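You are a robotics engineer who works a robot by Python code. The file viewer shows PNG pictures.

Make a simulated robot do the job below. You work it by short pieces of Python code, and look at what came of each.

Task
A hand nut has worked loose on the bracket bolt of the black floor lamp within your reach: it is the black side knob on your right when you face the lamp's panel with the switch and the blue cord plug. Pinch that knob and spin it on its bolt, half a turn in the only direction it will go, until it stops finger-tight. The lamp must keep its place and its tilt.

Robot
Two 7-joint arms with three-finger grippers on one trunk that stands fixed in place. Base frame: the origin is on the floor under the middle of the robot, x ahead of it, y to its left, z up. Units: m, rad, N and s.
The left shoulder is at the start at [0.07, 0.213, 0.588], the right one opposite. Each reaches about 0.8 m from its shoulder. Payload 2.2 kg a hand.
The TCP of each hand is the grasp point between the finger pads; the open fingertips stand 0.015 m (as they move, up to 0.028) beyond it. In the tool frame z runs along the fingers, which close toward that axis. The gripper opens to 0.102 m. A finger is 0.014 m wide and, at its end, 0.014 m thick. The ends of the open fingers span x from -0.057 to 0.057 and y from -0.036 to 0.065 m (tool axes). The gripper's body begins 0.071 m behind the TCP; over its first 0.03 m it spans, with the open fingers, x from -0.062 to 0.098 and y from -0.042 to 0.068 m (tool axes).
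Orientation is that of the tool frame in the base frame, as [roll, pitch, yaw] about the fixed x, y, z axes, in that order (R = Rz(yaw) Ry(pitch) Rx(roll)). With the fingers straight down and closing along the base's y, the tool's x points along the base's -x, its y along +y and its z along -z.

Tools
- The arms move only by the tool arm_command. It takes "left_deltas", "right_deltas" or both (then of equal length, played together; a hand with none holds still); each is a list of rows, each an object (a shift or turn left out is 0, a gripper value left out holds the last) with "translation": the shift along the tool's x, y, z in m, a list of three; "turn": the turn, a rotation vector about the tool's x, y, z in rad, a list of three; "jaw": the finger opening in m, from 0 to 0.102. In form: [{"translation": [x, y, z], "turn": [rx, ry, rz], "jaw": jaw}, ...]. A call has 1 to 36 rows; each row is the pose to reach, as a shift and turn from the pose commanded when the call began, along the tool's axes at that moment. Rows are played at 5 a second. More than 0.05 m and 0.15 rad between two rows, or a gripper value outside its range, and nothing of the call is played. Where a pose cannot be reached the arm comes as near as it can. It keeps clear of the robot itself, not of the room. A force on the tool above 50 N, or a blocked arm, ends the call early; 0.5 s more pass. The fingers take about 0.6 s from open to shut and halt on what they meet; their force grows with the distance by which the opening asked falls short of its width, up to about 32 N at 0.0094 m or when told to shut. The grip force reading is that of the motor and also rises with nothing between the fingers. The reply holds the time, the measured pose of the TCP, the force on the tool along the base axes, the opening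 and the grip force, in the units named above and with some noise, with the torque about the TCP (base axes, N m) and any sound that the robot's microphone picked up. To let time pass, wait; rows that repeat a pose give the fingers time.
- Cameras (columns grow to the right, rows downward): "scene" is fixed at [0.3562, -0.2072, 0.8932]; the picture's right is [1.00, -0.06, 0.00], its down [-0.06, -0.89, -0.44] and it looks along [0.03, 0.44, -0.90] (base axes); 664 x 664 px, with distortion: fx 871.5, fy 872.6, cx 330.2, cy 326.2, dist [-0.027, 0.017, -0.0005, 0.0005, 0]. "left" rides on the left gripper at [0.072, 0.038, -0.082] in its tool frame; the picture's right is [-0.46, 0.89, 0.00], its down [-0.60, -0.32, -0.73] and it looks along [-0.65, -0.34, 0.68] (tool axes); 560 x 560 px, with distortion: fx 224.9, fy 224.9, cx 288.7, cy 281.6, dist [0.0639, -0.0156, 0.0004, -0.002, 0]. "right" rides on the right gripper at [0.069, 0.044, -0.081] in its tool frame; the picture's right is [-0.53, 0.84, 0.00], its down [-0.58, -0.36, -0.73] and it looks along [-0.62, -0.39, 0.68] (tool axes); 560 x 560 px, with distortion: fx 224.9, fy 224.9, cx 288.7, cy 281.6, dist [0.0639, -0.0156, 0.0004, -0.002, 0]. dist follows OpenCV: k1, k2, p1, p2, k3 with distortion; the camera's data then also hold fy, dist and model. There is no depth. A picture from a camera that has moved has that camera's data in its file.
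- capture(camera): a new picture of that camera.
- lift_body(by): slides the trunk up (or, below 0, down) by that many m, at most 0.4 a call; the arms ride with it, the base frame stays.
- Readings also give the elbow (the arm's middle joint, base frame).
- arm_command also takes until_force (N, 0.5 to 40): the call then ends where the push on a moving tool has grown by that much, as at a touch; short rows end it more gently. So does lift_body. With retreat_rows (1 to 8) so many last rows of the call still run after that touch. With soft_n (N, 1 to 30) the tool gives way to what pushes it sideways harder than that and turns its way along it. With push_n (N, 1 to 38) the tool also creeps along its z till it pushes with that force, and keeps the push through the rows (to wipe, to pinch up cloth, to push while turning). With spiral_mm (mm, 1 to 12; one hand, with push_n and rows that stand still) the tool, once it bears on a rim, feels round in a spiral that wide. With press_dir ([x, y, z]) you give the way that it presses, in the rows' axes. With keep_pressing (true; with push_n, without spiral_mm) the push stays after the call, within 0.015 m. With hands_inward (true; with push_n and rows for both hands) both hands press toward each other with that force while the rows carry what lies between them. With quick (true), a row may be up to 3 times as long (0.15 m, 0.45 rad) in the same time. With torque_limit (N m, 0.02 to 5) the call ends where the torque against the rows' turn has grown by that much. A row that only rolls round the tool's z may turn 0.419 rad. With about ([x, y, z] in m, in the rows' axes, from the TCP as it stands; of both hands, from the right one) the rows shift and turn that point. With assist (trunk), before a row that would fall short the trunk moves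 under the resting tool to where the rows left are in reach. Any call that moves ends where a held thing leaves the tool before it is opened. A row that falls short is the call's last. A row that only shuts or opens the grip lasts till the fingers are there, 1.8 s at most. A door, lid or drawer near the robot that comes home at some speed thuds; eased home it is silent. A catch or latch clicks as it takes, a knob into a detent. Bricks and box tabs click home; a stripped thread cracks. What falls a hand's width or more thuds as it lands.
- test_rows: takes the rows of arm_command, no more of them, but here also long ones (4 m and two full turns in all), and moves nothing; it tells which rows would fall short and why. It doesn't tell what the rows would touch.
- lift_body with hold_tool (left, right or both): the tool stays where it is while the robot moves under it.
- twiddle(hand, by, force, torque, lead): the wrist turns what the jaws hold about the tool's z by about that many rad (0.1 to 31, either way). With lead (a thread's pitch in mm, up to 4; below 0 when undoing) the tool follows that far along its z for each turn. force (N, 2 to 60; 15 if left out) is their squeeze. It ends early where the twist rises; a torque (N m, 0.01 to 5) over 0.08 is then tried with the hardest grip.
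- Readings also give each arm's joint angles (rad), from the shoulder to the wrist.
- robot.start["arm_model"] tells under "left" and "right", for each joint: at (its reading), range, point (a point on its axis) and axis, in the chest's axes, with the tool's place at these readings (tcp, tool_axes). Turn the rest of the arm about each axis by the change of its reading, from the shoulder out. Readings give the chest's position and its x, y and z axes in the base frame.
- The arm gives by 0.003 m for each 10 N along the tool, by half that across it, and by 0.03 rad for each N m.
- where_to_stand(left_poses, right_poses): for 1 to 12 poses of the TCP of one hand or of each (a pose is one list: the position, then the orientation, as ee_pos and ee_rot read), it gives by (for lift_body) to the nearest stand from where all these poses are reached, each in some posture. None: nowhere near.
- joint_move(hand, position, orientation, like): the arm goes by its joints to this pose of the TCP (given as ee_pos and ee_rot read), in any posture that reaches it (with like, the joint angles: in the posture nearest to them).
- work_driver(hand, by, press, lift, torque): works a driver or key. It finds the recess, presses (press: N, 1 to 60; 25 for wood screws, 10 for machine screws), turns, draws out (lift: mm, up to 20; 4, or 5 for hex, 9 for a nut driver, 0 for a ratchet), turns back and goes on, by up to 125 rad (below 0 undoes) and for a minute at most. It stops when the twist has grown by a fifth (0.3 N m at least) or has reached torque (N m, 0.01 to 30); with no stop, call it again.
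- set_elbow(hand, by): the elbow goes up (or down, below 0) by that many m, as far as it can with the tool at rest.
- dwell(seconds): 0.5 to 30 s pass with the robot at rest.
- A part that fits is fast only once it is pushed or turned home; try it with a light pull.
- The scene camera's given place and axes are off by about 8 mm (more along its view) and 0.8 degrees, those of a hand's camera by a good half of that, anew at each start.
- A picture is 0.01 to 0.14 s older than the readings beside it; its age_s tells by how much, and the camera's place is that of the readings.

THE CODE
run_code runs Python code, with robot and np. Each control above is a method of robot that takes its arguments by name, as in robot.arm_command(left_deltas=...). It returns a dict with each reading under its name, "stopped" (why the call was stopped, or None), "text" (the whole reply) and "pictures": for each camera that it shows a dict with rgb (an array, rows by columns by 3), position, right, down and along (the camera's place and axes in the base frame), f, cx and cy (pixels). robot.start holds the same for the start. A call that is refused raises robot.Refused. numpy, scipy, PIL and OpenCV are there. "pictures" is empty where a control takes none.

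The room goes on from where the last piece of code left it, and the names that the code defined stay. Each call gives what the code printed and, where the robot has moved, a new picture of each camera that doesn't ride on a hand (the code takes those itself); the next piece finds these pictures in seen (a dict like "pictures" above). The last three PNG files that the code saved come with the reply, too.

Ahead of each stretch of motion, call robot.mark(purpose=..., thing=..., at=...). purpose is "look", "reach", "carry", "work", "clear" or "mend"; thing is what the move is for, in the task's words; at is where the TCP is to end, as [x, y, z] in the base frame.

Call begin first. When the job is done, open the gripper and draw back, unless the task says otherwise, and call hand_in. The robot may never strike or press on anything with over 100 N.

Request:
begin()

```text
The code runs in /workdir/runs/start0.
t: 0.0
left_ee_pos: [0.465, 0.1894, 0.3906]
left_ee_rot: [3.141, -0.001, -3.141]
left_force: [0.3, 0.3, 0.3]
left_ft_torque: [-0.04, 0.0, 0.01]
left_width: 0.1
left_grasp_force: 0.0
left_joint angles: [1.107, 0.684, -0.89, 1.848, 1.302, -2.011, 0.981]
left_elbow: [0.3, 0.3859, 0.4934]
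right_ee_pos: [0.4049, -0.1861, 0.359]
right_ee_rot: [-3.141, 0.0, -3.141]
right_force: [0.3, 0.0, -0.3]
right_ft_torque: [0.06, 0.02, 0.0]
right_width: 0.0996
right_grasp_force: 0.0
right_joint angles: [0.923, 0.756, -0.831, 2.112, 1.281, -2.011, 1.117]
right_elbow: [0.2666, -0.4047, 0.4611]
trunk travel left (down, up): [-0.125, 0.815]
chest position: [0.0007, 0.0001, 0.5871]
chest axes: [[1.0, 0.0002, 0.0], [-0.0002, 1.0, 0.0], [0.0, 0.0, 1.0]]
at 0 s; pictures: scene
```

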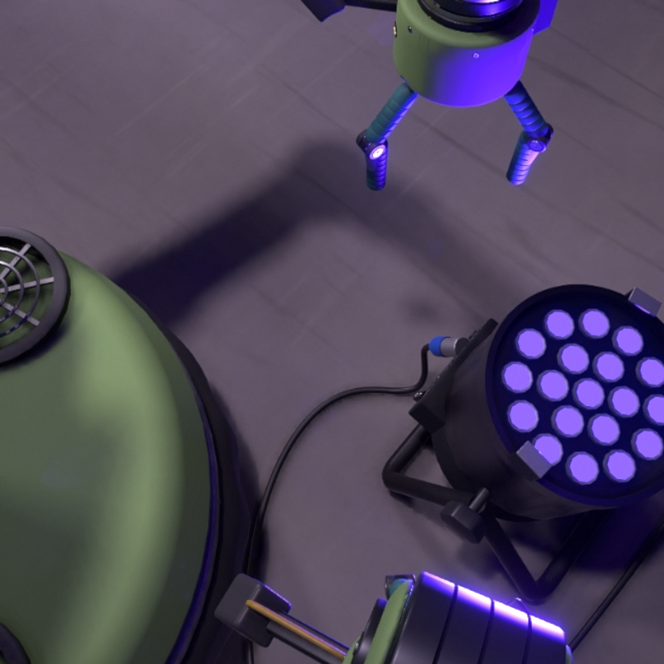

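```python
from PIL import Image
import json
print({k:v for k,v in robot.start.items() if k not in ('pictures',)})
P={}
for c in ['scene','left','right']:
    r=robot.capture(camera=c)
    p=r['pictures'][c]
    P[c]=p
    print(c,{k:v for k,v in p.items() if k!='rgb'})
    Image.fromarray(p['rgb']).resize((1120,1120),Image.LANCZOS).save(f'{c}0.png')
```

```text
{'stopped': None, 'text': 't: 0.0\nleft_ee_pos: [0.465, 0.1894, 0.3906]\nleft_ee_rot: [3.141, -0.001, -3.141]\nleft_force: [0.3, 0.3, 0.3]\nleft_ft_torque: [-0.04, 0.0, 0.01]\nleft_width: 0.1\nleft_grasp_force: 0.0\nleft_joint angles: [1.107, 0.684, -0.89, 1.848, 1.302, -2.011, 0.981]\nleft_elbow: [0.3, 0.3859, 0.4934]\nright_ee_pos: [0.4049, -0.1861, 0.359]\nright_ee_rot: [-3.141, 0.0, -3.141]\nright_force: [0.3, 0.0, -0.3]\nright_ft_torque: [0.06, 0.02, 0.0]\nright_width: 0.0996\nright_grasp_force: 0.0\nright_joint angles: [0.923, 0.756, -0.831, 2.112, 1.281, -2.011, 1.117]\nright_elbow: [0.2666, -0.4047, 0.4611]\ntrunk travel left (down, up): [-0.125, 0.815]\nchest position: [0.0007, 0.0001, 0.5871]\nchest axes: [[1.0, 0.0002, 0.0], [-0.0002, 1.0, 0.0], [0.0, 0.0, 1.0]]', 't': 0.0, 'left_ee_pos': [0.465, 0.1894, 0.3906], 'left_ee_rot': [3.141, -0.001, -3.141], 'left_force': [0.3, 0.3, 0.3], 'left_ft_torque': [-0.04, 0.0, 0.01], 'left_width': 0.1, 'left_grasp_force': 0.0, 'left_joint angles': [1.107, 0.684, -0.89, 1.848, 1.302, -2.011, 0.981], 'left_elbow': [0.3, 0.3859, 0.4934], 'right_ee_pos': [0.4049, -0.1861, 0.359], 'right_ee_rot': [-3.141, 0.0, -3.141], 'right_force': [0.3, 0.0, -0.3], 'right_ft_torque': [0.06, 0.02, 0.0], 'right_width': 0.0996, 'right_grasp_force': 0.0, 'right_joint angles': [0.923, 0.756, -0.831, 2.112, 1.281, -2.011, 1.117], 'right_elbow': [0.2666, -0.4047, 0.4611], 'trunk travel left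 (down, up)': [-0.125, 0.815], 'chest position': [0.0007, 0.0001, 0.5871], 'chest axes': [[1.0, 0.0002, 0.0], [-0.0002, 1.0, 0.0], [0.0, 0.0, 1.0]], 'arm_model': {'left': {'at': [1.10706, 0.68365, -0.88977, 1.84778, 1.30271, -2.0101, 0.98105], 'range': [[-1.15192, 2.96706], [-0.40143, 2.56563], [-2.56563, 2.56563], [0.03491, 2.51327], [-2.86234, 2.86234], [-2.00713, 2.00713], [-3.00197, 3.00197]], 'point': [[0.07, 0.1462, 0.0], [0.07, 0.2133, 0.0], [0.1327, 0.2704, -0.0314], [0.2998, 0.3865, -0.0947], [0.3695, 0.3322, -0.0637], [0.4648, 0.1898, 0.0168], [0.4648, 0.1898, -0.0382]], 'axis': [[0.0, -1.0, 0.0], [0.4473, 0.0, 0.8944], [-0.6934, -0.6316, 0.3468], [0.0081, -0.4881, -0.8728], [-0.5034, 0.7521, -0.4253], [-0.831, -0.5563, 0.0], [0.0, 0.0, 1.0]], 'slides': [False, False, False, False, False, False, False], 'tcp': [0.4648, 0.1898, -0.1967], 'tool_axes': [[-1.0, -0.0002, 0.0], [-0.0002, 1.0, 0.0], [0.0, 0.0, -1.0]]}, 'right': {'at': [0.92258, 0.75555, -0.83147, 2.1122, 1.28177, -2.00992, 1.11736], 'range': [[-1.15192, 2.96706], [-0.40143, 2.56563], [-2.56563, 2.56563], [0.03491, 2.51327], [-2.86234, 2.86234], [-2.00713, 2.00713], [-3.00197, 3.00197]], 'point': [[0.07, -0.1462, 0.0], [0.07, -0.2133, 0.0], [0.1225, -0.2753, -0.0398], [0.2683, -0.4046, -0.1259], [0.3298, -0.341, -0.0955], [0.4047, -0.1868, -0.0151], [0.4048, -0.1869, -0.0701]], 'axis': [[0.0, -1.0, 0.0], [-0.6038, 0.0, -0.7971], [0.5803, -0.6857, -0.4395], [0.0778, -0.4905, 0.868], [0.3957, 0.8143, 0.4247], [0.8993, -0.4373, 0.0007], [0.0003, -0.0008, -1.0]], 'slides': [False, False, False, False, False, False, False], 'tcp': [0.4048, -0.187, -0.2286], 'tool_axes': [[-1.0, -0.0007, -0.0003], [-0.0007, 1.0, -0.0008], [0.0003, -0.0008, -1.0]]}}}
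scene {'position': array([ 0.3562, -0.2072,  0.8932]), 'right': array([ 0.998 , -0.0631,  0.    ]), 'down': array([-0.0565, -0.8942, -0.444 ]), 'along': array([ 0.028 ,  0.4431, -0.896 ]), 'f': 871.5, 'cx': 330.2, 'cy': 326.2, 'fy': 872.6, 'dist': array([-0.027 ,  0.017 , -0.0005,  0.0005,  0.    ]), 'model': 'radial', 'age_s': 0.034}
left {'position': array([0.3914, 0.2272, 0.472 ]), 'right': array([4.641e-01, 8.858e-01, 1.000e-04]), 'down': array([ 0.6048, -0.3169,  0.7306]), 'along': array([ 0.6472, -0.339 , -0.6828]), 'f': 224.9, 'cx': 288.7, 'cy': 281.6, 'fy': 224.9, 'dist': array([ 0.0639, -0.0156,  0.0004, -0.002 ,  0.    ]), 'model': 'radial', 'age_s': 0.05}
right {'position': array([ 0.3363, -0.1418,  0.4404]), 'right': array([ 0.5328,  0.8462, -0.    ]), 'down': array([ 0.5764, -0.3629,  0.7321]), 'along': array([ 0.6196, -0.3901, -0.6811]), 'f': 224.9, 'cx': 288.7, 'cy': 281.6, 'fy': 224.9, 'dist': array([ 0.0639, -0.0156,  0.0004, -0.002 ,  0.    ]), 'model': 'radial', 'age_s': 0.041}
at 0 s; pictures: scene0.png, left0.png, right0.png
```

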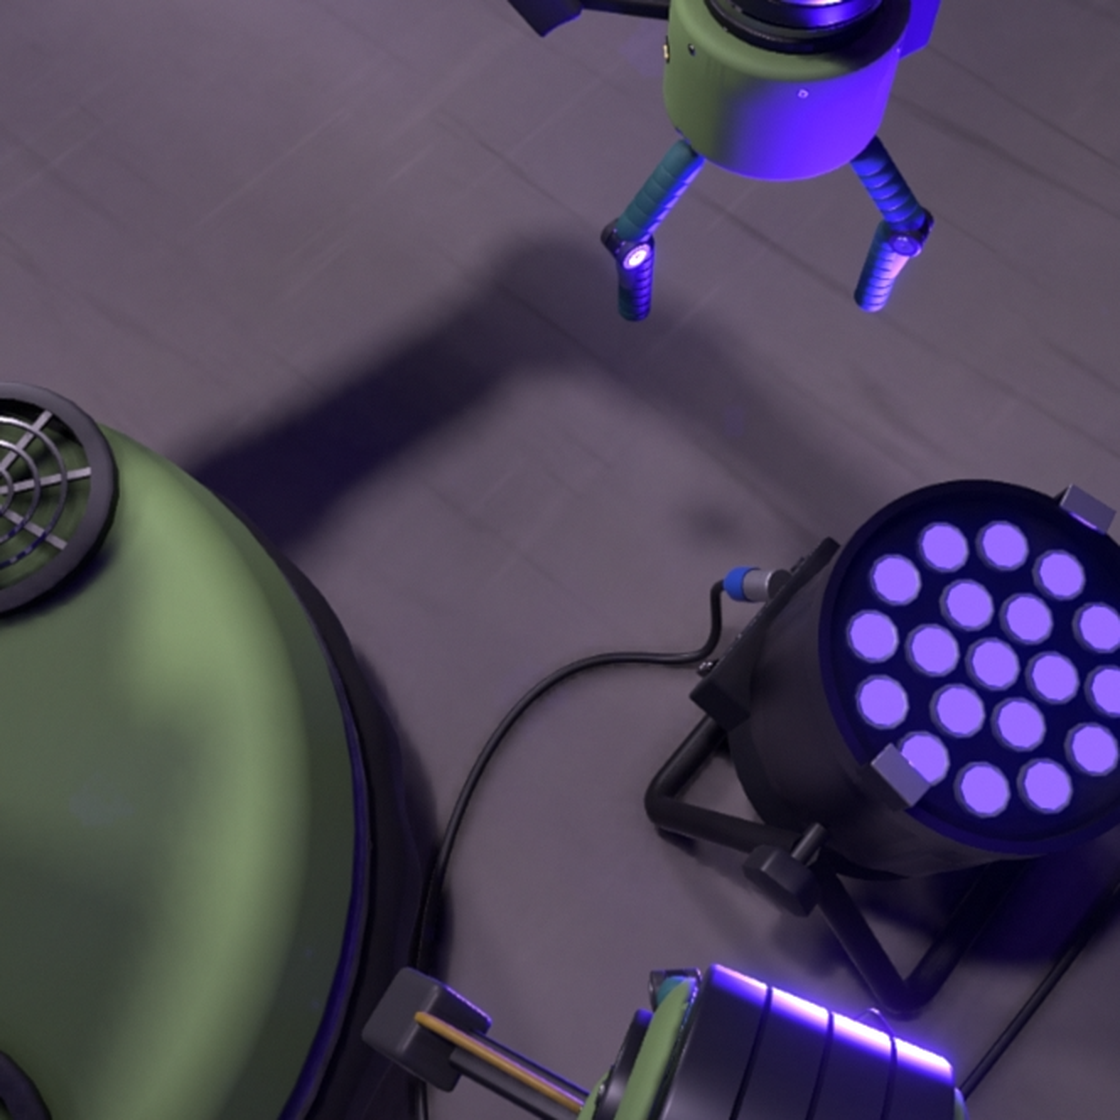

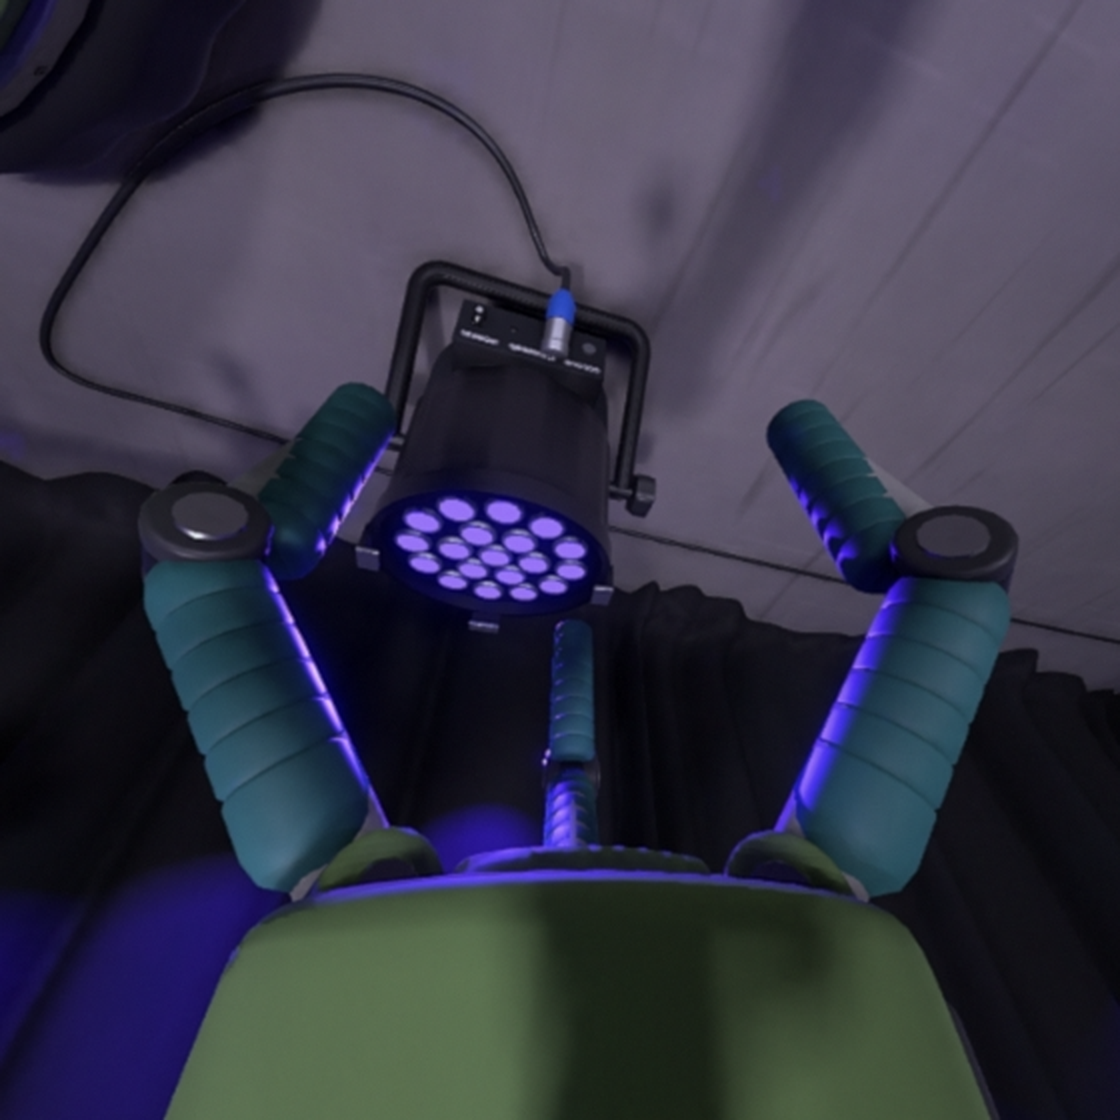

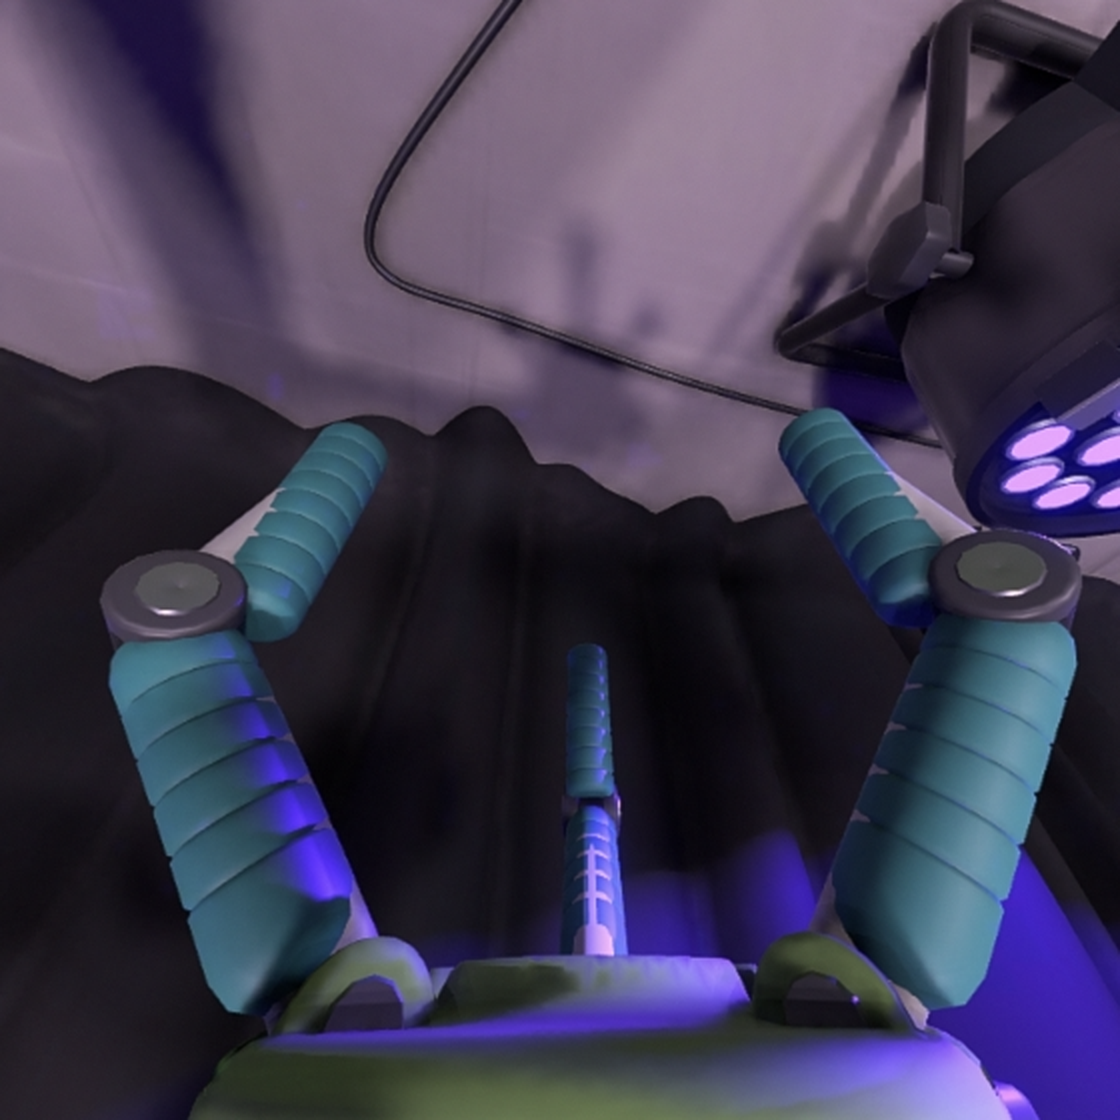

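```python
import cv2
def crop(p,x0,y0,w,h,s,name,gam=0.55,grid=10):
    im=p['rgb'][y0:y0+h,x0:x0+w].astype(np.float32)/255
    im=np.clip(im**gam*1.15,0,1)
    im=cv2.resize((im*255).astype(np.uint8),None,fx=s,fy=s,interpolation=cv2.INTER_CUBIC)
    im=np.ascontiguousarray(im)
    if grid:
        for x in range((x0//grid+1)*grid,x0+w,grid):
            X=int((x-x0+0.5)*s); cv2.line(im,(X,0),(X,8),(255,255,0),1); cv2.putText(im,str(x),(X-12,20),0,0.38,(255,255,0),1)
        for y in range((y0//grid+1)*grid,y0+h,grid):
            Y=int((y-y0+0.5)*s); cv2.line(im,(0,Y),(8,Y),(255,255,0),1); cv2.putText(im,str(y),(10,Y+4),0,0.38,(255,255,0),1)
    Image.fromarray(im).save(name)
crop(P['scene'],410,460,120,120,9,'a.png')
crop(P['right'],410,70,100,100,10,'b.png')
crop(P['left'],160,110,190,190,6,'c.png')
```

```text
at 0 s; pictures: a.png, b.png, c.png
```

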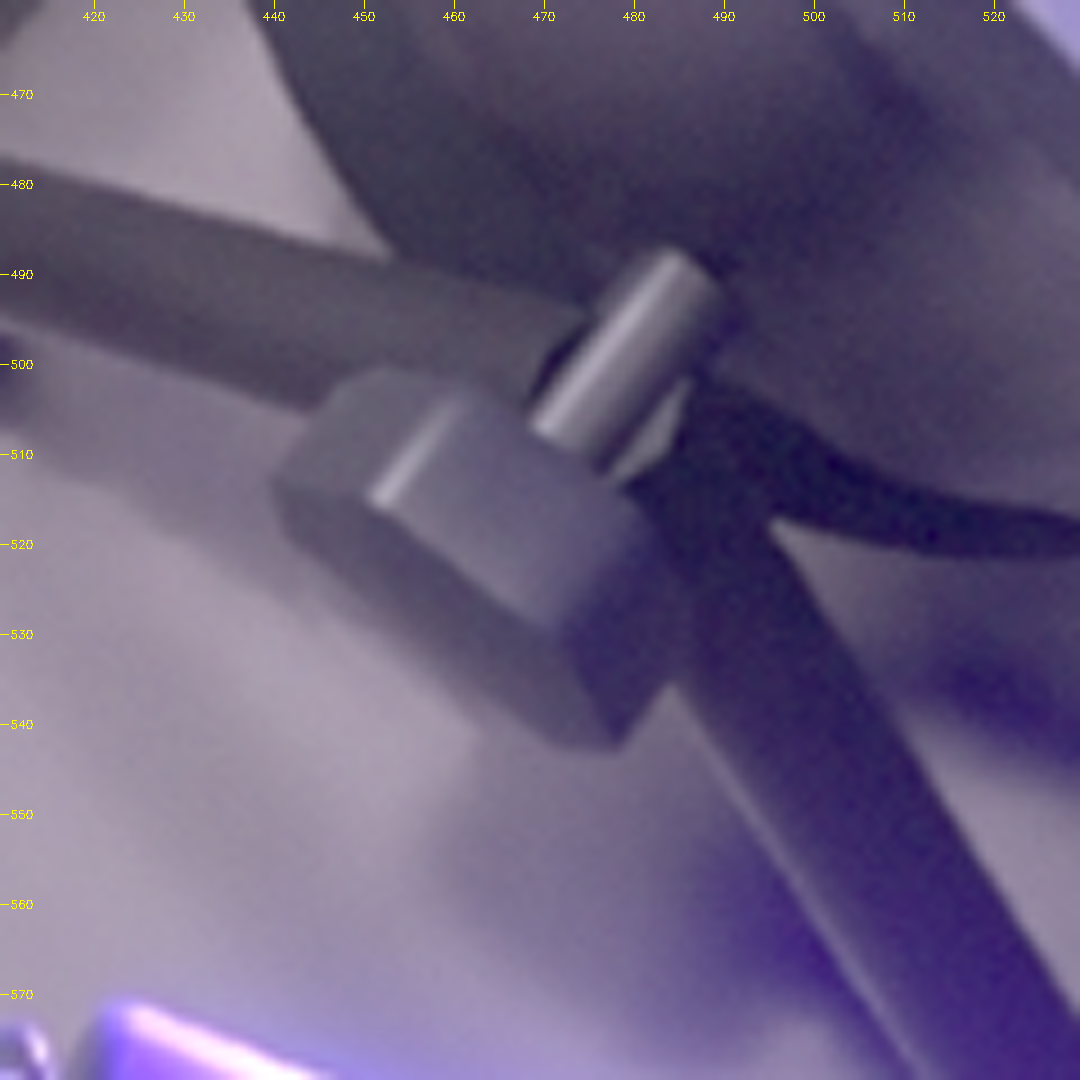

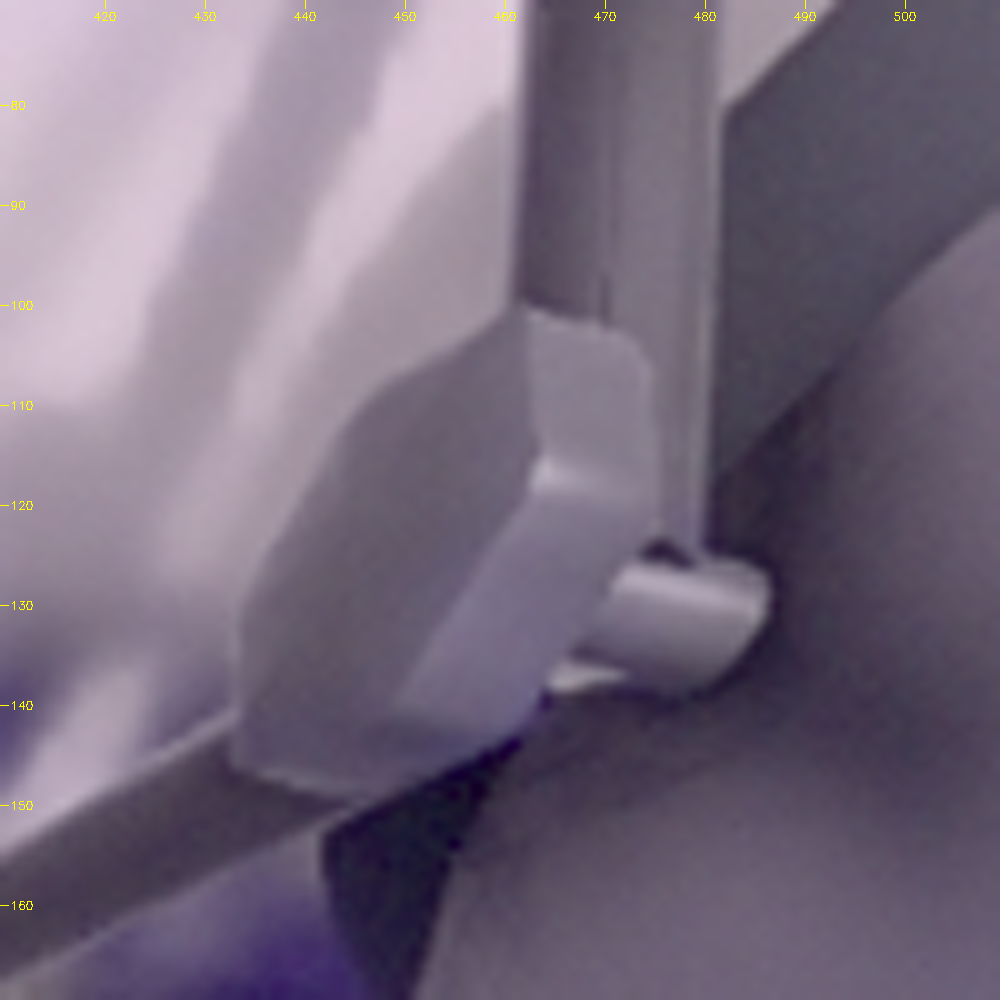

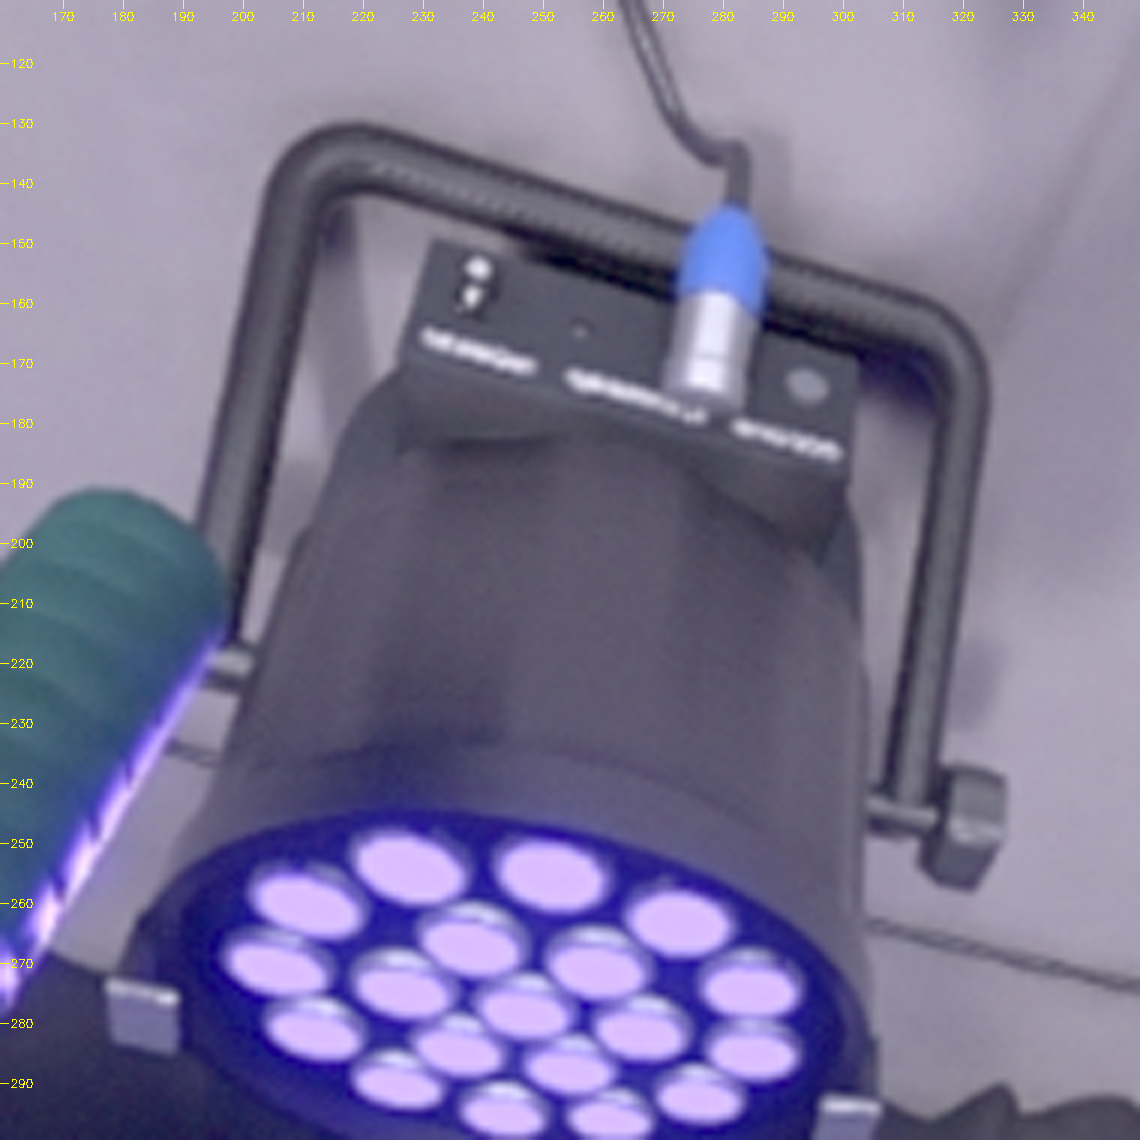

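```python
def Kof(p): return np.array([[p['f'],0,p['cx']],[0,p['fy'],p['cy']],[0,0,1.]])
def ray(p,uv):
    n=cv2.undistortPointsIter(np.array([[uv]],float),Kof(p),np.array(p['dist'],float),None,None,(3,100,1e-10))[0,0]
    d=n[0]*p['right']+n[1]*p['down']+p['along']
    return np.array(p['position']),d/np.linalg.norm(d)
def proj(p,X):
    X=np.atleast_2d(X)-p['position']
    c=np.stack([X@p['right'],X@p['down'],X@p['along']],1)
    return cv2.projectPoints(c,np.zeros(3),np.zeros(3),Kof(p),np.array(p['dist'],float))[0][:,0]
def tri(obs):
    A=np.zeros((3,3));b=np.zeros(3);rs=[]
    for p,uv in obs:
        o,d=ray(p,uv);M=np.eye(3)-np.outer(d,d);A+=M;b+=M@o;rs.append((o,M))
    X=np.linalg.solve(A,b)
    return X.round(4),[round(float(np.linalg.norm(M@(X-o))),4) for o,M in rs]
def onz(p,uv,z):
    o,d=ray(p,uv);return (o+d*(z-o[2])/d[2]).round(4)
S,L,R_=P['scene'],P['left'],P['right']
print('face',tri([(S,(459.5,527.5)),(R_,(448,123.5))]))
print('B',tri([(S,(452,515.5)),(R_,(463.5,117))]))
print('C',tri([(S,(471,530)),(R_,(449.5,141))]))
print('A',tri([(S,(440,513)),(R_,(462,100))]))
print('D',tri([(S,(478,542.5)),(R_,(433,146))]))
print('bolt root',tri([(S,(485,492)),(R_,(481,132)),(L,(201,221.5))]))
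print('bolt root',tri([(S,(485,492)),(R_,(481,132))]))
print('blue',tri([(S,(438,346)),(L,(280,153))]))
print('LED c',tri([(S,(589.5,394)),(L,(247,278.5))]))
for z in (0.15,0.16,0.17,0.18,0.19,0.2):
    a=onz(L,(201,221.5),z);b=onz(L,(304,244),z);d=b-a
    print(z,a,b,np.degrees(np.arctan2(d[1],d[0])))
# base bars
for z in (0.012,):
    a=onz(L,(222,136),z);b=onz(L,(312,163),z);d=b-a;print('bar L',a,b,np.degrees(np.arctan2(d[1],d[0])))
    a=onz(S,(393,472),z);b=onz(S,(424,429),z);d=b-a;print('bar S',a,b,np.degrees(np.arctan2(d[1],d[0])))
    a=onz(S,(540,590),z);b=onz(S,(590,525),z);d=b-a;print('bar S2',a,b,np.degrees(np.arctan2(d[1],d[0])))
crop(S,370,270,294,350,3,'a.png',grid=20)
crop(R_,370,0,190,280,4,'b.png',grid=20)
```

```text
face (array([ 0.4749, -0.0416,  0.1663]), [0.0004, 0.0004])
B (array([ 0.467 , -0.0363,  0.1859]), [0.0001, 0.0001])
C (array([ 0.4805, -0.0493,  0.1878]), [0.0002, 0.0002])
A (array([ 0.4599, -0.0298,  0.1692]), [0.0003, 0.0003])
D (array([ 0.4891, -0.0553,  0.165 ]), [0.0002, 0.0002])
bolt root (array([ 0.5108, -0.003 ,  0.1384]), [0.0052, 0.0061, 0.0028])
bolt root (array([ 0.5008, -0.0138,  0.1665]), [0.0006, 0.0006])
blue (array([0.4904, 0.1597, 0.093 ]), [0.0016, 0.0016])
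LED c (array([0.5884, 0.0485, 0.2236]), [0.0011, 0.0011])
0.15 [0.5053 0.0081 0.15  ] [0.6226 0.1368 0.15  ] 47.6532720284122
0.16 [0.5018 0.0149 0.16  ] [0.6154 0.1396 0.16  ] 47.66690637080342
0.17 [0.4982 0.0217 0.17  ] [0.6082 0.1424 0.17  ] 47.65550848492824
0.18 [0.4947 0.0285 0.18  ] [0.6011 0.1452 0.18  ] 47.64333381873387
0.19 [0.4911 0.0353 0.19  ] [0.5939 0.148  0.19  ] 47.63030016427229
0.2 [0.4876 0.0421 0.2   ] [0.5867 0.1509 0.2   ] 47.671314604828204
bar L [0.4448 0.0686 0.012 ] [0.5563 0.191  0.012 ] 47.66811671442021
bar S [0.4384 0.0553 0.012 ] [0.4759 0.1002 0.012 ] 50.131728364244594
bar S2 [ 0.5716 -0.0735  0.012 ] [ 0.6332 -0.0131  0.012 ] 44.43645312918599
at 0 s; pictures: a.png, b.png
```

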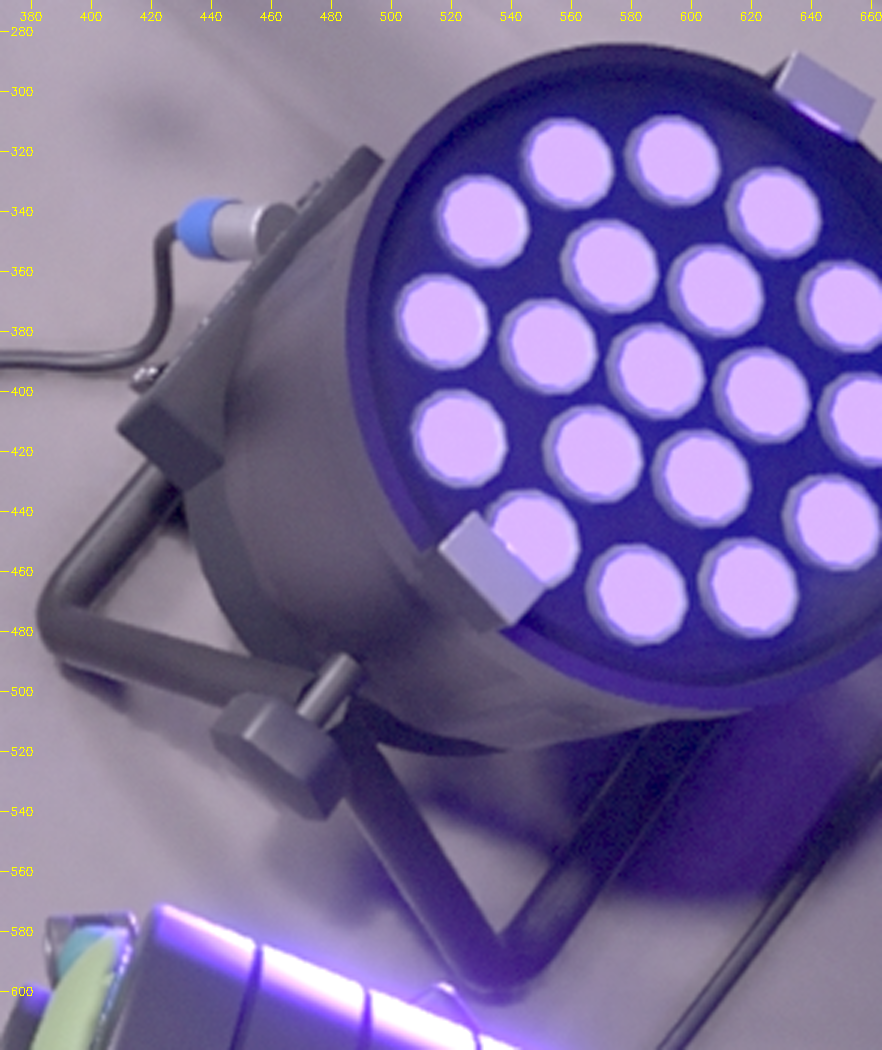

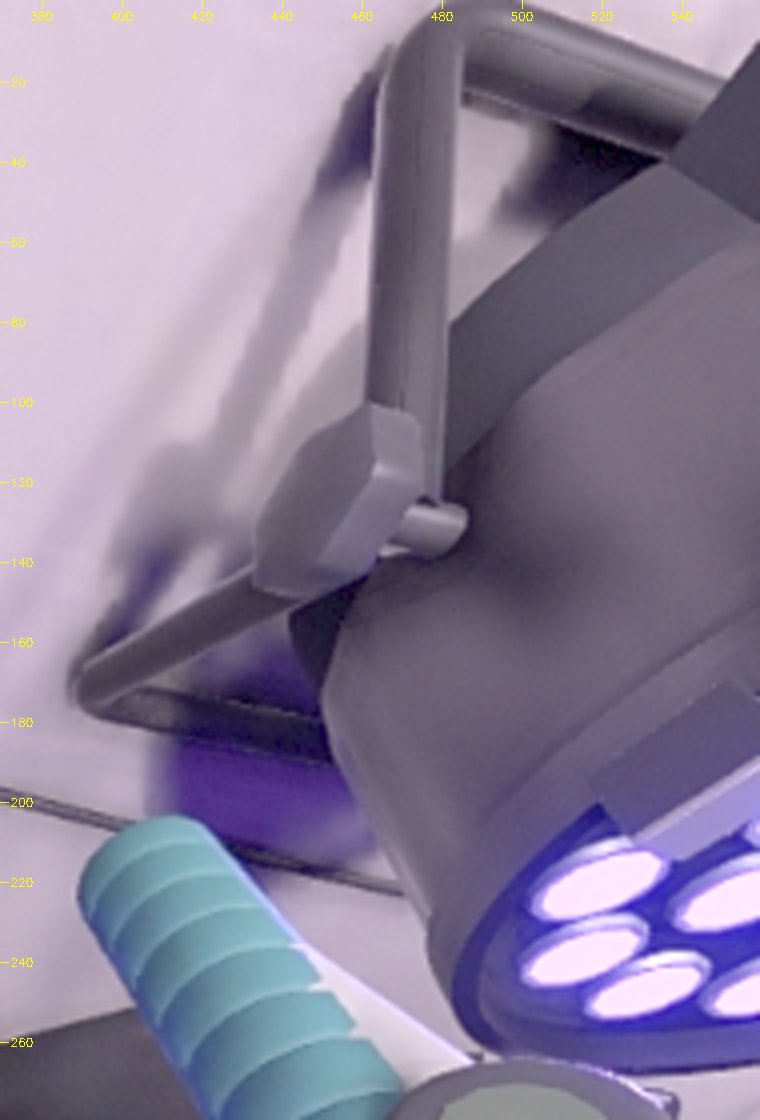

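```python
from scipy import ndimage as ndi
def leds(p,thr):
    im=p['rgb'].astype(float)
    m=(im[...,2]>235)&(im[...,0]>thr)&(im[...,1]>thr*0.6)
    lab,n=ndi.label(m)
    out=[]
    for i in range(1,n+1):
        ys,xs=np.nonzero(lab==i)
        if len(xs)>25: out.append((round(xs.mean(),1),round(ys.mean(),1),len(xs)))
    return out
for c in P: print(c,leds(P[c],130))
crop(R_,460,160,100,120,8,'a.png',gam=0.7)
crop(L,170,230,150,100,7,'b.png',gam=0.7)
crop(S,340,60,230,150,5,'c.png',gam=0.7)
```

```text
scene [(np.float64(486.9), np.float64(0.5), 35), (np.float64(377.3), np.float64(151.9), 120), (np.float64(527.1), np.float64(163.0), 216), (np.float64(559.2), np.float64(323.8), 457), (np.float64(594.9), np.float64(323.0), 437), (np.float64(628.7), np.float64(340.3), 438), (np.float64(530.7), np.float64(343.2), 479), (np.float64(574.0), np.float64(358.1), 470), (np.float64(609.2), np.float64(366.3), 463), (np.float64(652.3), np.float64(371.6), 443), (np.float64(517.3), np.float64(376.6), 510), (np.float64(553.3), np.float64(385.0), 495), (np.float64(589.1), np.float64(393.2), 487), (np.float64(624.5), np.float64(401.2), 472), (np.float64(656.6), np.float64(408.8), 325), (np.float64(523.0), np.float64(415.7), 528), (np.float64(568.5), np.float64(420.9), 510), (np.float64(604.5), np.float64(428.9), 495), (np.float64(648.3), np.float64(443.8), 488), (np.float64(548.2), np.float64(448.2), 450), (np.float64(620.2), np.float64(465.4), 511), (np.float64(582.9), np.float64(467.7), 526), (np.float64(441.6), np.float64(581.7), 189), (np.float64(474.3), np.float64(597.1), 378), (np.float64(510.4), np.float64(612.3), 426), (np.float64(546.3), np.float64(626.8), 377)]
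left [(np.float64(227.9), np.float64(254.5), 93), (np.float64(251.5), np.float64(255.7), 95), (np.float64(210.6), np.float64(260.5), 82), (np.float64(272.9), np.float64(263.5), 83), (np.float64(238.0), np.float64(267.3), 66), (np.float64(205.8), np.float64(271.0), 53), (np.float64(259.2), np.float64(271.4), 63), (np.float64(284.6), np.float64(274.7), 58), (np.float64(226.9), np.float64(274.9), 49), (np.float64(247.1), np.float64(278.4), 52), (np.float64(211.9), np.float64(282.0), 44), (np.float64(266.2), np.float64(281.9), 47), (np.float64(236.2), np.float64(285.0), 41), (np.float64(284.9), np.float64(285.5), 39), (np.float64(254.3), np.float64(288.1), 45), (np.float64(225.7), np.float64(290.5), 32), (np.float64(275.8), np.float64(292.7), 30), (np.float64(149.8), np.float64(321.3), 30), (np.float64(157.4), np.float64(337.5), 40), (np.float64(165.3), np.float64(355.2), 43), (np.float64(404.2), np.float64(384.9), 30)]
right [(np.float64(520.0), np.float64(220.7), 278), (np.float64(551.4), np.float64(225.3), 175), (np.float64(515.7), np.float64(238.6), 206), (np.float64(531.3), np.float64(247.2), 189), (np.float64(555.0), np.float64(248.8), 69), (np.float64(300.3), np.float64(453.7), 479), (np.float64(353.1), np.float64(486.3), 396), (np.float64(482.8), np.float64(543.5), 1150)]
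at 0 s; pictures: a.png, b.png, c.png
```

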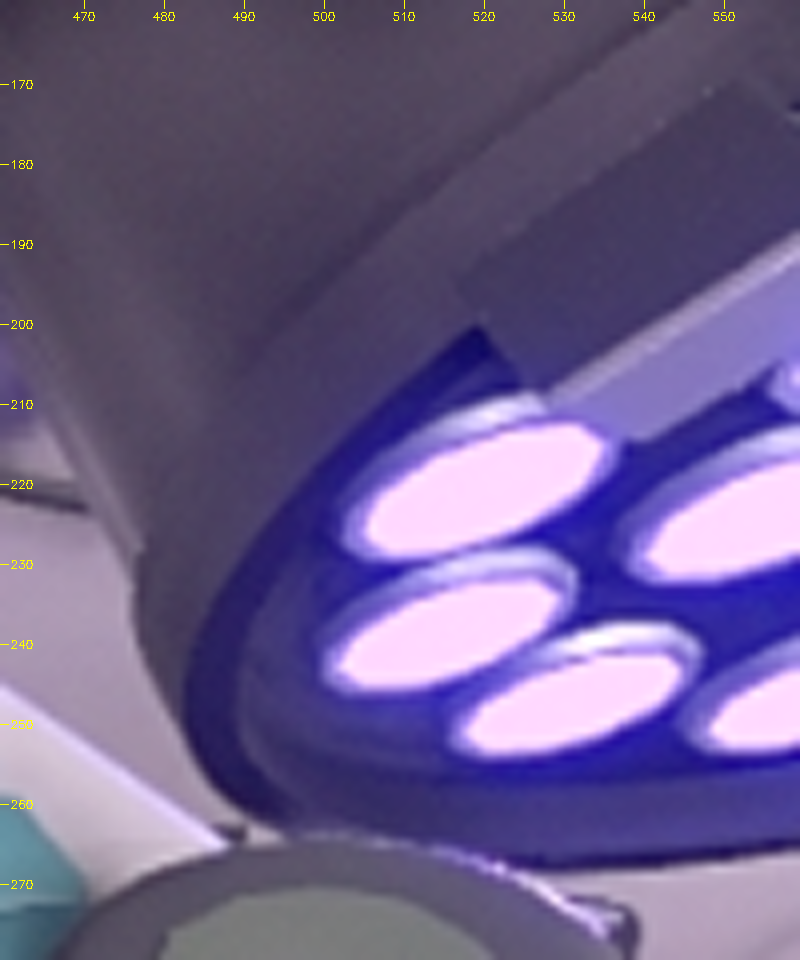

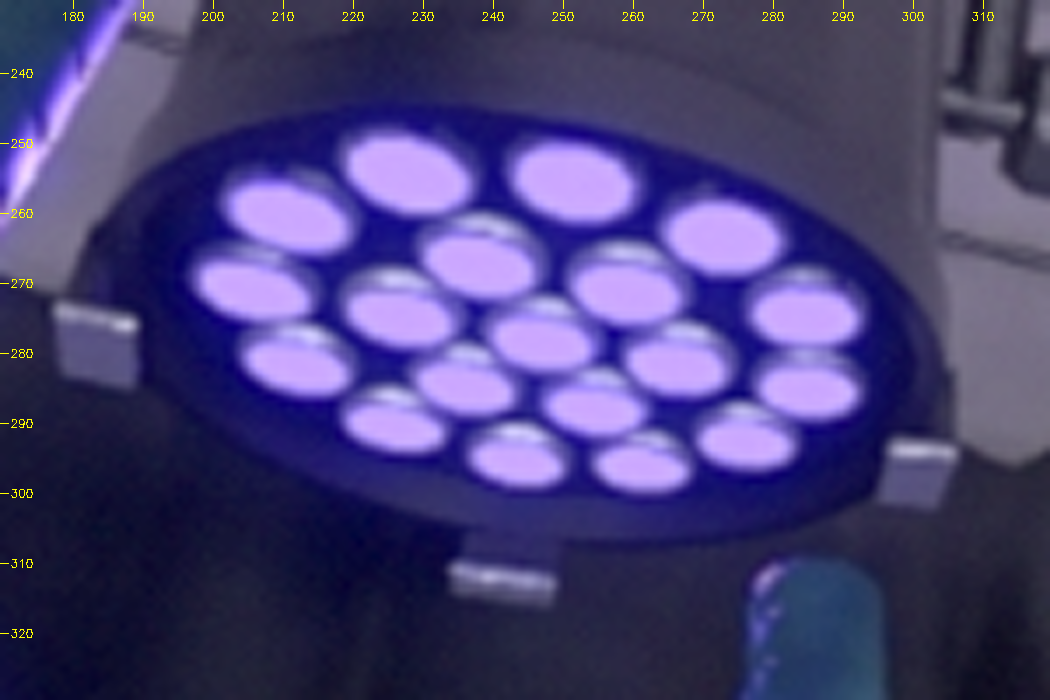

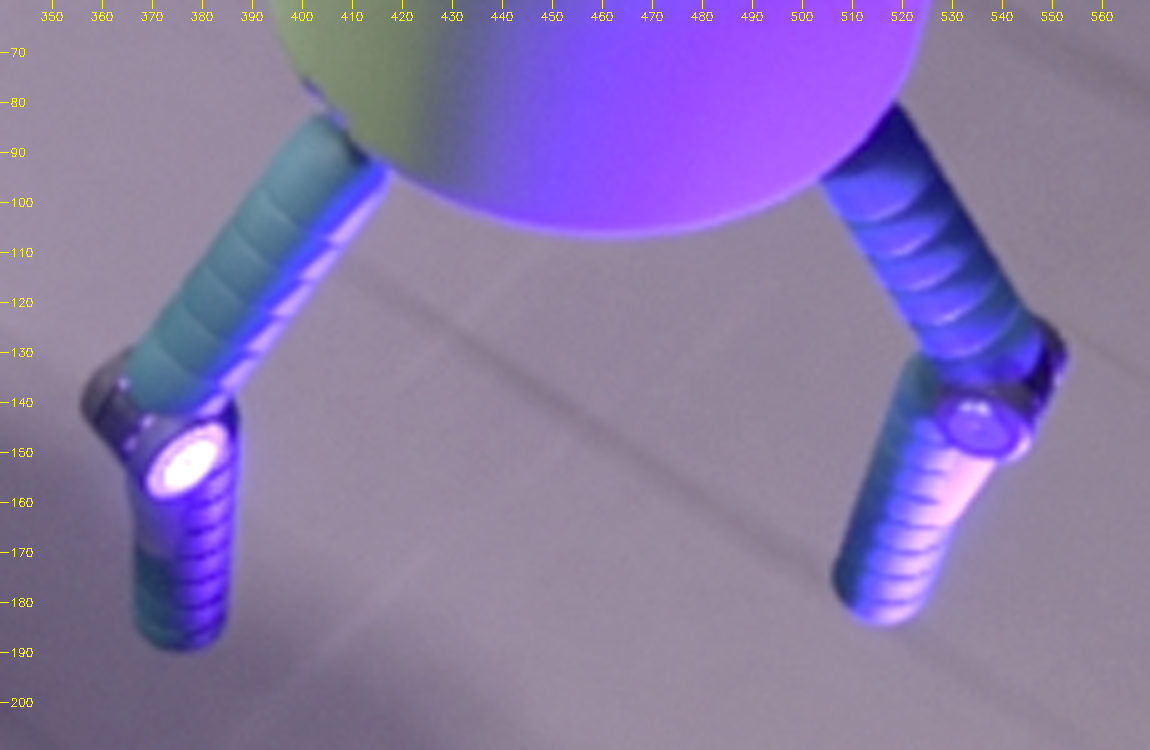

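```python
from scipy.optimize import least_squares
from scipy.spatial.transform import Rotation as Rot
pts={
'c':dict(S=(589.1,393.2),L=(247.1,278.4)),
'i1':dict(S=(553.3,385),L=(238,267.3)),'i2':dict(S=(574,358.1),L=(259.2,271.4)),'i3':dict(S=(609.2,366.3),L=(266.2,281.9)),
'i4':dict(S=(624.5,401.2),L=(254.3,288.1)),'i5':dict(S=(604.5,428.9),L=(236.2,285)),'i6':dict(S=(568.5,420.9),L=(226.9,274.9)),
'o1':dict(S=(530.7,343.2),L=(251.5,255.7)),'o2':dict(S=(517.3,376.6),L=(227.9,254.5)),'o3':dict(S=(523,415.7),L=(210.6,260.5)),
'o5':dict(S=(582.9,467.7),L=(211.9,282),R=(520,220.7)),'o6':dict(S=(620.2,465.4),L=(225.7,290.5),R=(515.7,238.6)),'o7':dict(S=(648.3,443.8),L=(243.5,295),R=(531.3,247.2)),
'o12':dict(S=(559.2,323.8),L=(272.9,263.5)),'o11':dict(S=(594.9,323),L=(284.6,274.7)),'o10':dict(S=(628.7,340.3),L=(284.9,285.5)),'o9':dict(S=(652.3,371.6),L=(275.8,292.7)),
'blue':dict(S=(438,346),L=(280,153)),
'root':dict(S=(485,492),R=(481,132)),
'face':dict(S=(459.5,527.5),R=(448,123.5)),
'A':dict(S=(440,513),R=(462,100)),'B':dict(S=(452,515.5),R=(463.5,117)),'C':dict(S=(471,530),R=(449.5,141)),'D':dict(S=(478,542.5),R=(433,146)),
'corner':dict(S=(391,476),L=(214,138),R=(482,10)),
'corner2':dict(S=(535,594),R=(393,173)),
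}
cams={'S':S,'L':L,'R':R_}
def adj(p,v):
    q=dict(p);Rm=Rot.from_rotvec(v[3:]).as_matrix()
    q['position']=p['position']+v[:3]
    for k in('right','down','along'):q[k]=Rm@p[k]
    return q
names=list(pts)
X0=np.array([tri([(cams[c],uv) for c,uv in pts[n].items()])[0] for n in names])
def res(x):
    cs={c:adj(cams[c],x[6*i:6*i+6]) for i,c in enumerate('SLR')}
    X=x[18:].reshape(-1,3);r=[]
    for n,Xn in zip(names,X):
        sg=2.5 if n.startswith('corner') else (0.4 if n[0] in'cio' else 1.0)
        for c,uv in pts[n].items(): r+=list((proj(cs[c],Xn)[0]-uv)/sg)
    for Xf,uv in (((0.415,0.1604,0.3826),(376,181.5)),((0.515,0.1604,0.3826),(516,175.5))):
        r+=list((proj(cs['S'],np.array(Xf))[0]-uv)/2.5)
    r+=list(x[0:3]/0.006)+list(x[3:6]/0.009)+list(x[6:9]/0.003)+list(x[9:12]/0.006)+list(x[12:15]/0.003)+list(x[15:18]/0.006)
    D=dict(zip(names,X))
    r.append((D['face'][2]-D['root'][2])/0.001)
    r.append((D['corner'][2]-0.014)/0.005);r.append((D['corner2'][2]-0.014)/0.005)
    r+=list((proj(cs['L'],D['root']-np.array([.674,.738,0])*0.003)[0]-(201,221.5))/np.array([5,0.8]))
    return np.array(r)
sol=least_squares(res,np.r_[np.zeros(18),X0.ravel()])
print(sol.cost,sol.x[:18].reshape(3,6).round(4))
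D=dict(zip(names,sol.x[18:].reshape(-1,3)))
for n in D: print(n,D[n].round(4))
cs={c:adj(cams[c],sol.x[6*i:6*i+6]) for i,c in enumerate('SLR')}
z=D['root'][2]
a=onz(cs['L'],(201,221.5),z);b=onz(cs['L'],(304,244),z);d=b-a;print(a,b,np.degrees(np.arctan2(d[1],d[0])))
d=D['corner2']-D['corner'];print(np.degrees(np.arctan2(d[1],d[0]))+90)
Q=np.array([D[n] for n in names[:17]]);n_=np.linalg.svd(Q-Q.mean(0))[2][2];n_*=np.sign(n_[2]);print(n_,np.degrees(np.arctan2(n_[1],n_[0]))+90)
print(np.linalg.norm(D['A']-D['D']),np.linalg.norm(D['face']-D['root']))
```

```text
7.787044405726998 [[ 0.0017  0.0032 -0.0001 -0.0017 -0.0043  0.0024]
 [-0.0006  0.0012  0.0051 -0.0009 -0.003  -0.0022]
 [-0.0013  0.0003 -0.0044 -0.0027  0.0055  0.003 ]]
c [0.5892 0.0493 0.2293]
i1 [0.559  0.0558 0.2355]
i2 [0.5805 0.0786 0.2355]
i3 [0.6104 0.0719 0.2297]
i4 [0.6189 0.0424 0.2243]
i5 [0.5979 0.0199 0.2237]
i6 [0.5679 0.0264 0.2295]
o1 [0.5444 0.0907 0.2433]
o2 [0.5293 0.0626 0.2413]
o3 [0.5298 0.0306 0.2365]
o5 [ 0.5743 -0.0111  0.2234]
o6 [ 0.6063 -0.0097  0.2181]
o7 [0.6341 0.0077 0.2153]
o12 [0.5718 0.108  0.2413]
o11 [0.6039 0.1094 0.2362]
o10 [0.6318 0.0946 0.2299]
o9 [0.6483 0.0678 0.2229]
blue [0.4927 0.16   0.096 ]
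root [ 0.511  -0.0037  0.1382]
face [ 0.4837 -0.033   0.138 ]
A [ 0.4688 -0.0194  0.1373]
B [ 0.4758 -0.0269  0.157 ]
C [ 0.4899 -0.041   0.1601]
D [ 0.4992 -0.0473  0.1353]
corner [0.441  0.0536 0.0148]
corner2 [ 0.5712 -0.0748  0.0147]
[ 0.5114 -0.0031  0.1382] [0.6355 0.1322 0.1382] 47.472299199643935
45.36572643184409
[ 0.15879764 -0.14766843  0.97620558] 47.07976155265003
0.041342018491257335 0.04007986903374553
at 0 s; pictures: none, as the robot has not moved
```

```python
th=np.radians(47.1)
a=np.array([np.cos(th),np.sin(th),0]);u=np.array([np.sin(th),-np.cos(th),0]);ez=np.array([0,0,1.])
face=D['face'].copy()
def Rtool(camang,a=a):
    u=np.cross(a,ez);u/=np.linalg.norm(u);w=np.cross(u,a)
    # tool azimuth 30deg points to camang (deg, ccw from u as seen from behind the hand)
    t=np.radians(camang+30)
    x=np.cos(t)*u+np.sin(t)*w
    return np.stack([x,np.cross(a,x),a],1)
def pose(r,h='right'):
    return np.array(r[h+'_ee_pos']),Rot.from_euler('xyz',r[h+'_ee_rot']).as_matrix()
def row(p0,R0,p,Rm,jaw=None):
    d={'translation':(R0.T@(p-p0)).tolist(),'turn':Rot.from_matrix(R0.T@Rm).as_rotvec().tolist()}
    if jaw is not None:d['jaw']=float(jaw)
    return d
p0,R0=pose(robot.start)
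for ang in (150,210):
    Rg=Rtool(ang)
    print(ang,np.degrees(Rot.from_matrix(R0.T@Rg).magnitude()), Rg@np.array([.866,.5,0]))
    pg=face-a*0.013
    poses=[list(pg-a*0.06)+list(Rot.from_matrix(Rg).as_euler('xyz'))]+[list(pg)+list(Rot.from_matrix(Rg@Rot.from_rotvec([0,0,k]).as_matrix()).as_euler('xyz')) for k in (0,1.6,3.2)]
    print(robot.where_to_stand(right_poses=[[float(v) for v in q] for q in poses])['text'])
    rows=[row(p0,R0,pg-a*0.06,Rg),row(p0,R0,pg,Rg)]+[row(p0,R0,pg,Rg@Rot.from_rotvec([0,0,k]).as_matrix()) for k in (0.8,1.6,2.4,3.3)]
    print(robot.test_rows(right_deltas=rows)['text'])
```

```text
150 97.72644779242086 [-0.63438215  0.58950427  0.5       ]
by: -0.1
right hand would fall short: row 5, 6 (row 5: joint 3, 7 at its end (1 is at the shoulder); short by 0.001 m and 3.578 rad; another posture of the arm reaches the last pose; with assist the robot looks for a place from which the rows are in reach)
210 91.28247900553029 [-0.63439146  0.58951292 -0.499978  ]
by: -0.1
right hand would fall short: row 1, 6 (row 1: the arm would meet the robot's body; short by 0.087 m and 0.576 rad; another posture of the arm reaches the last pose; with assist the robot looks for a place from which the rows are in reach)
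at 0 s; pictures: scene
```

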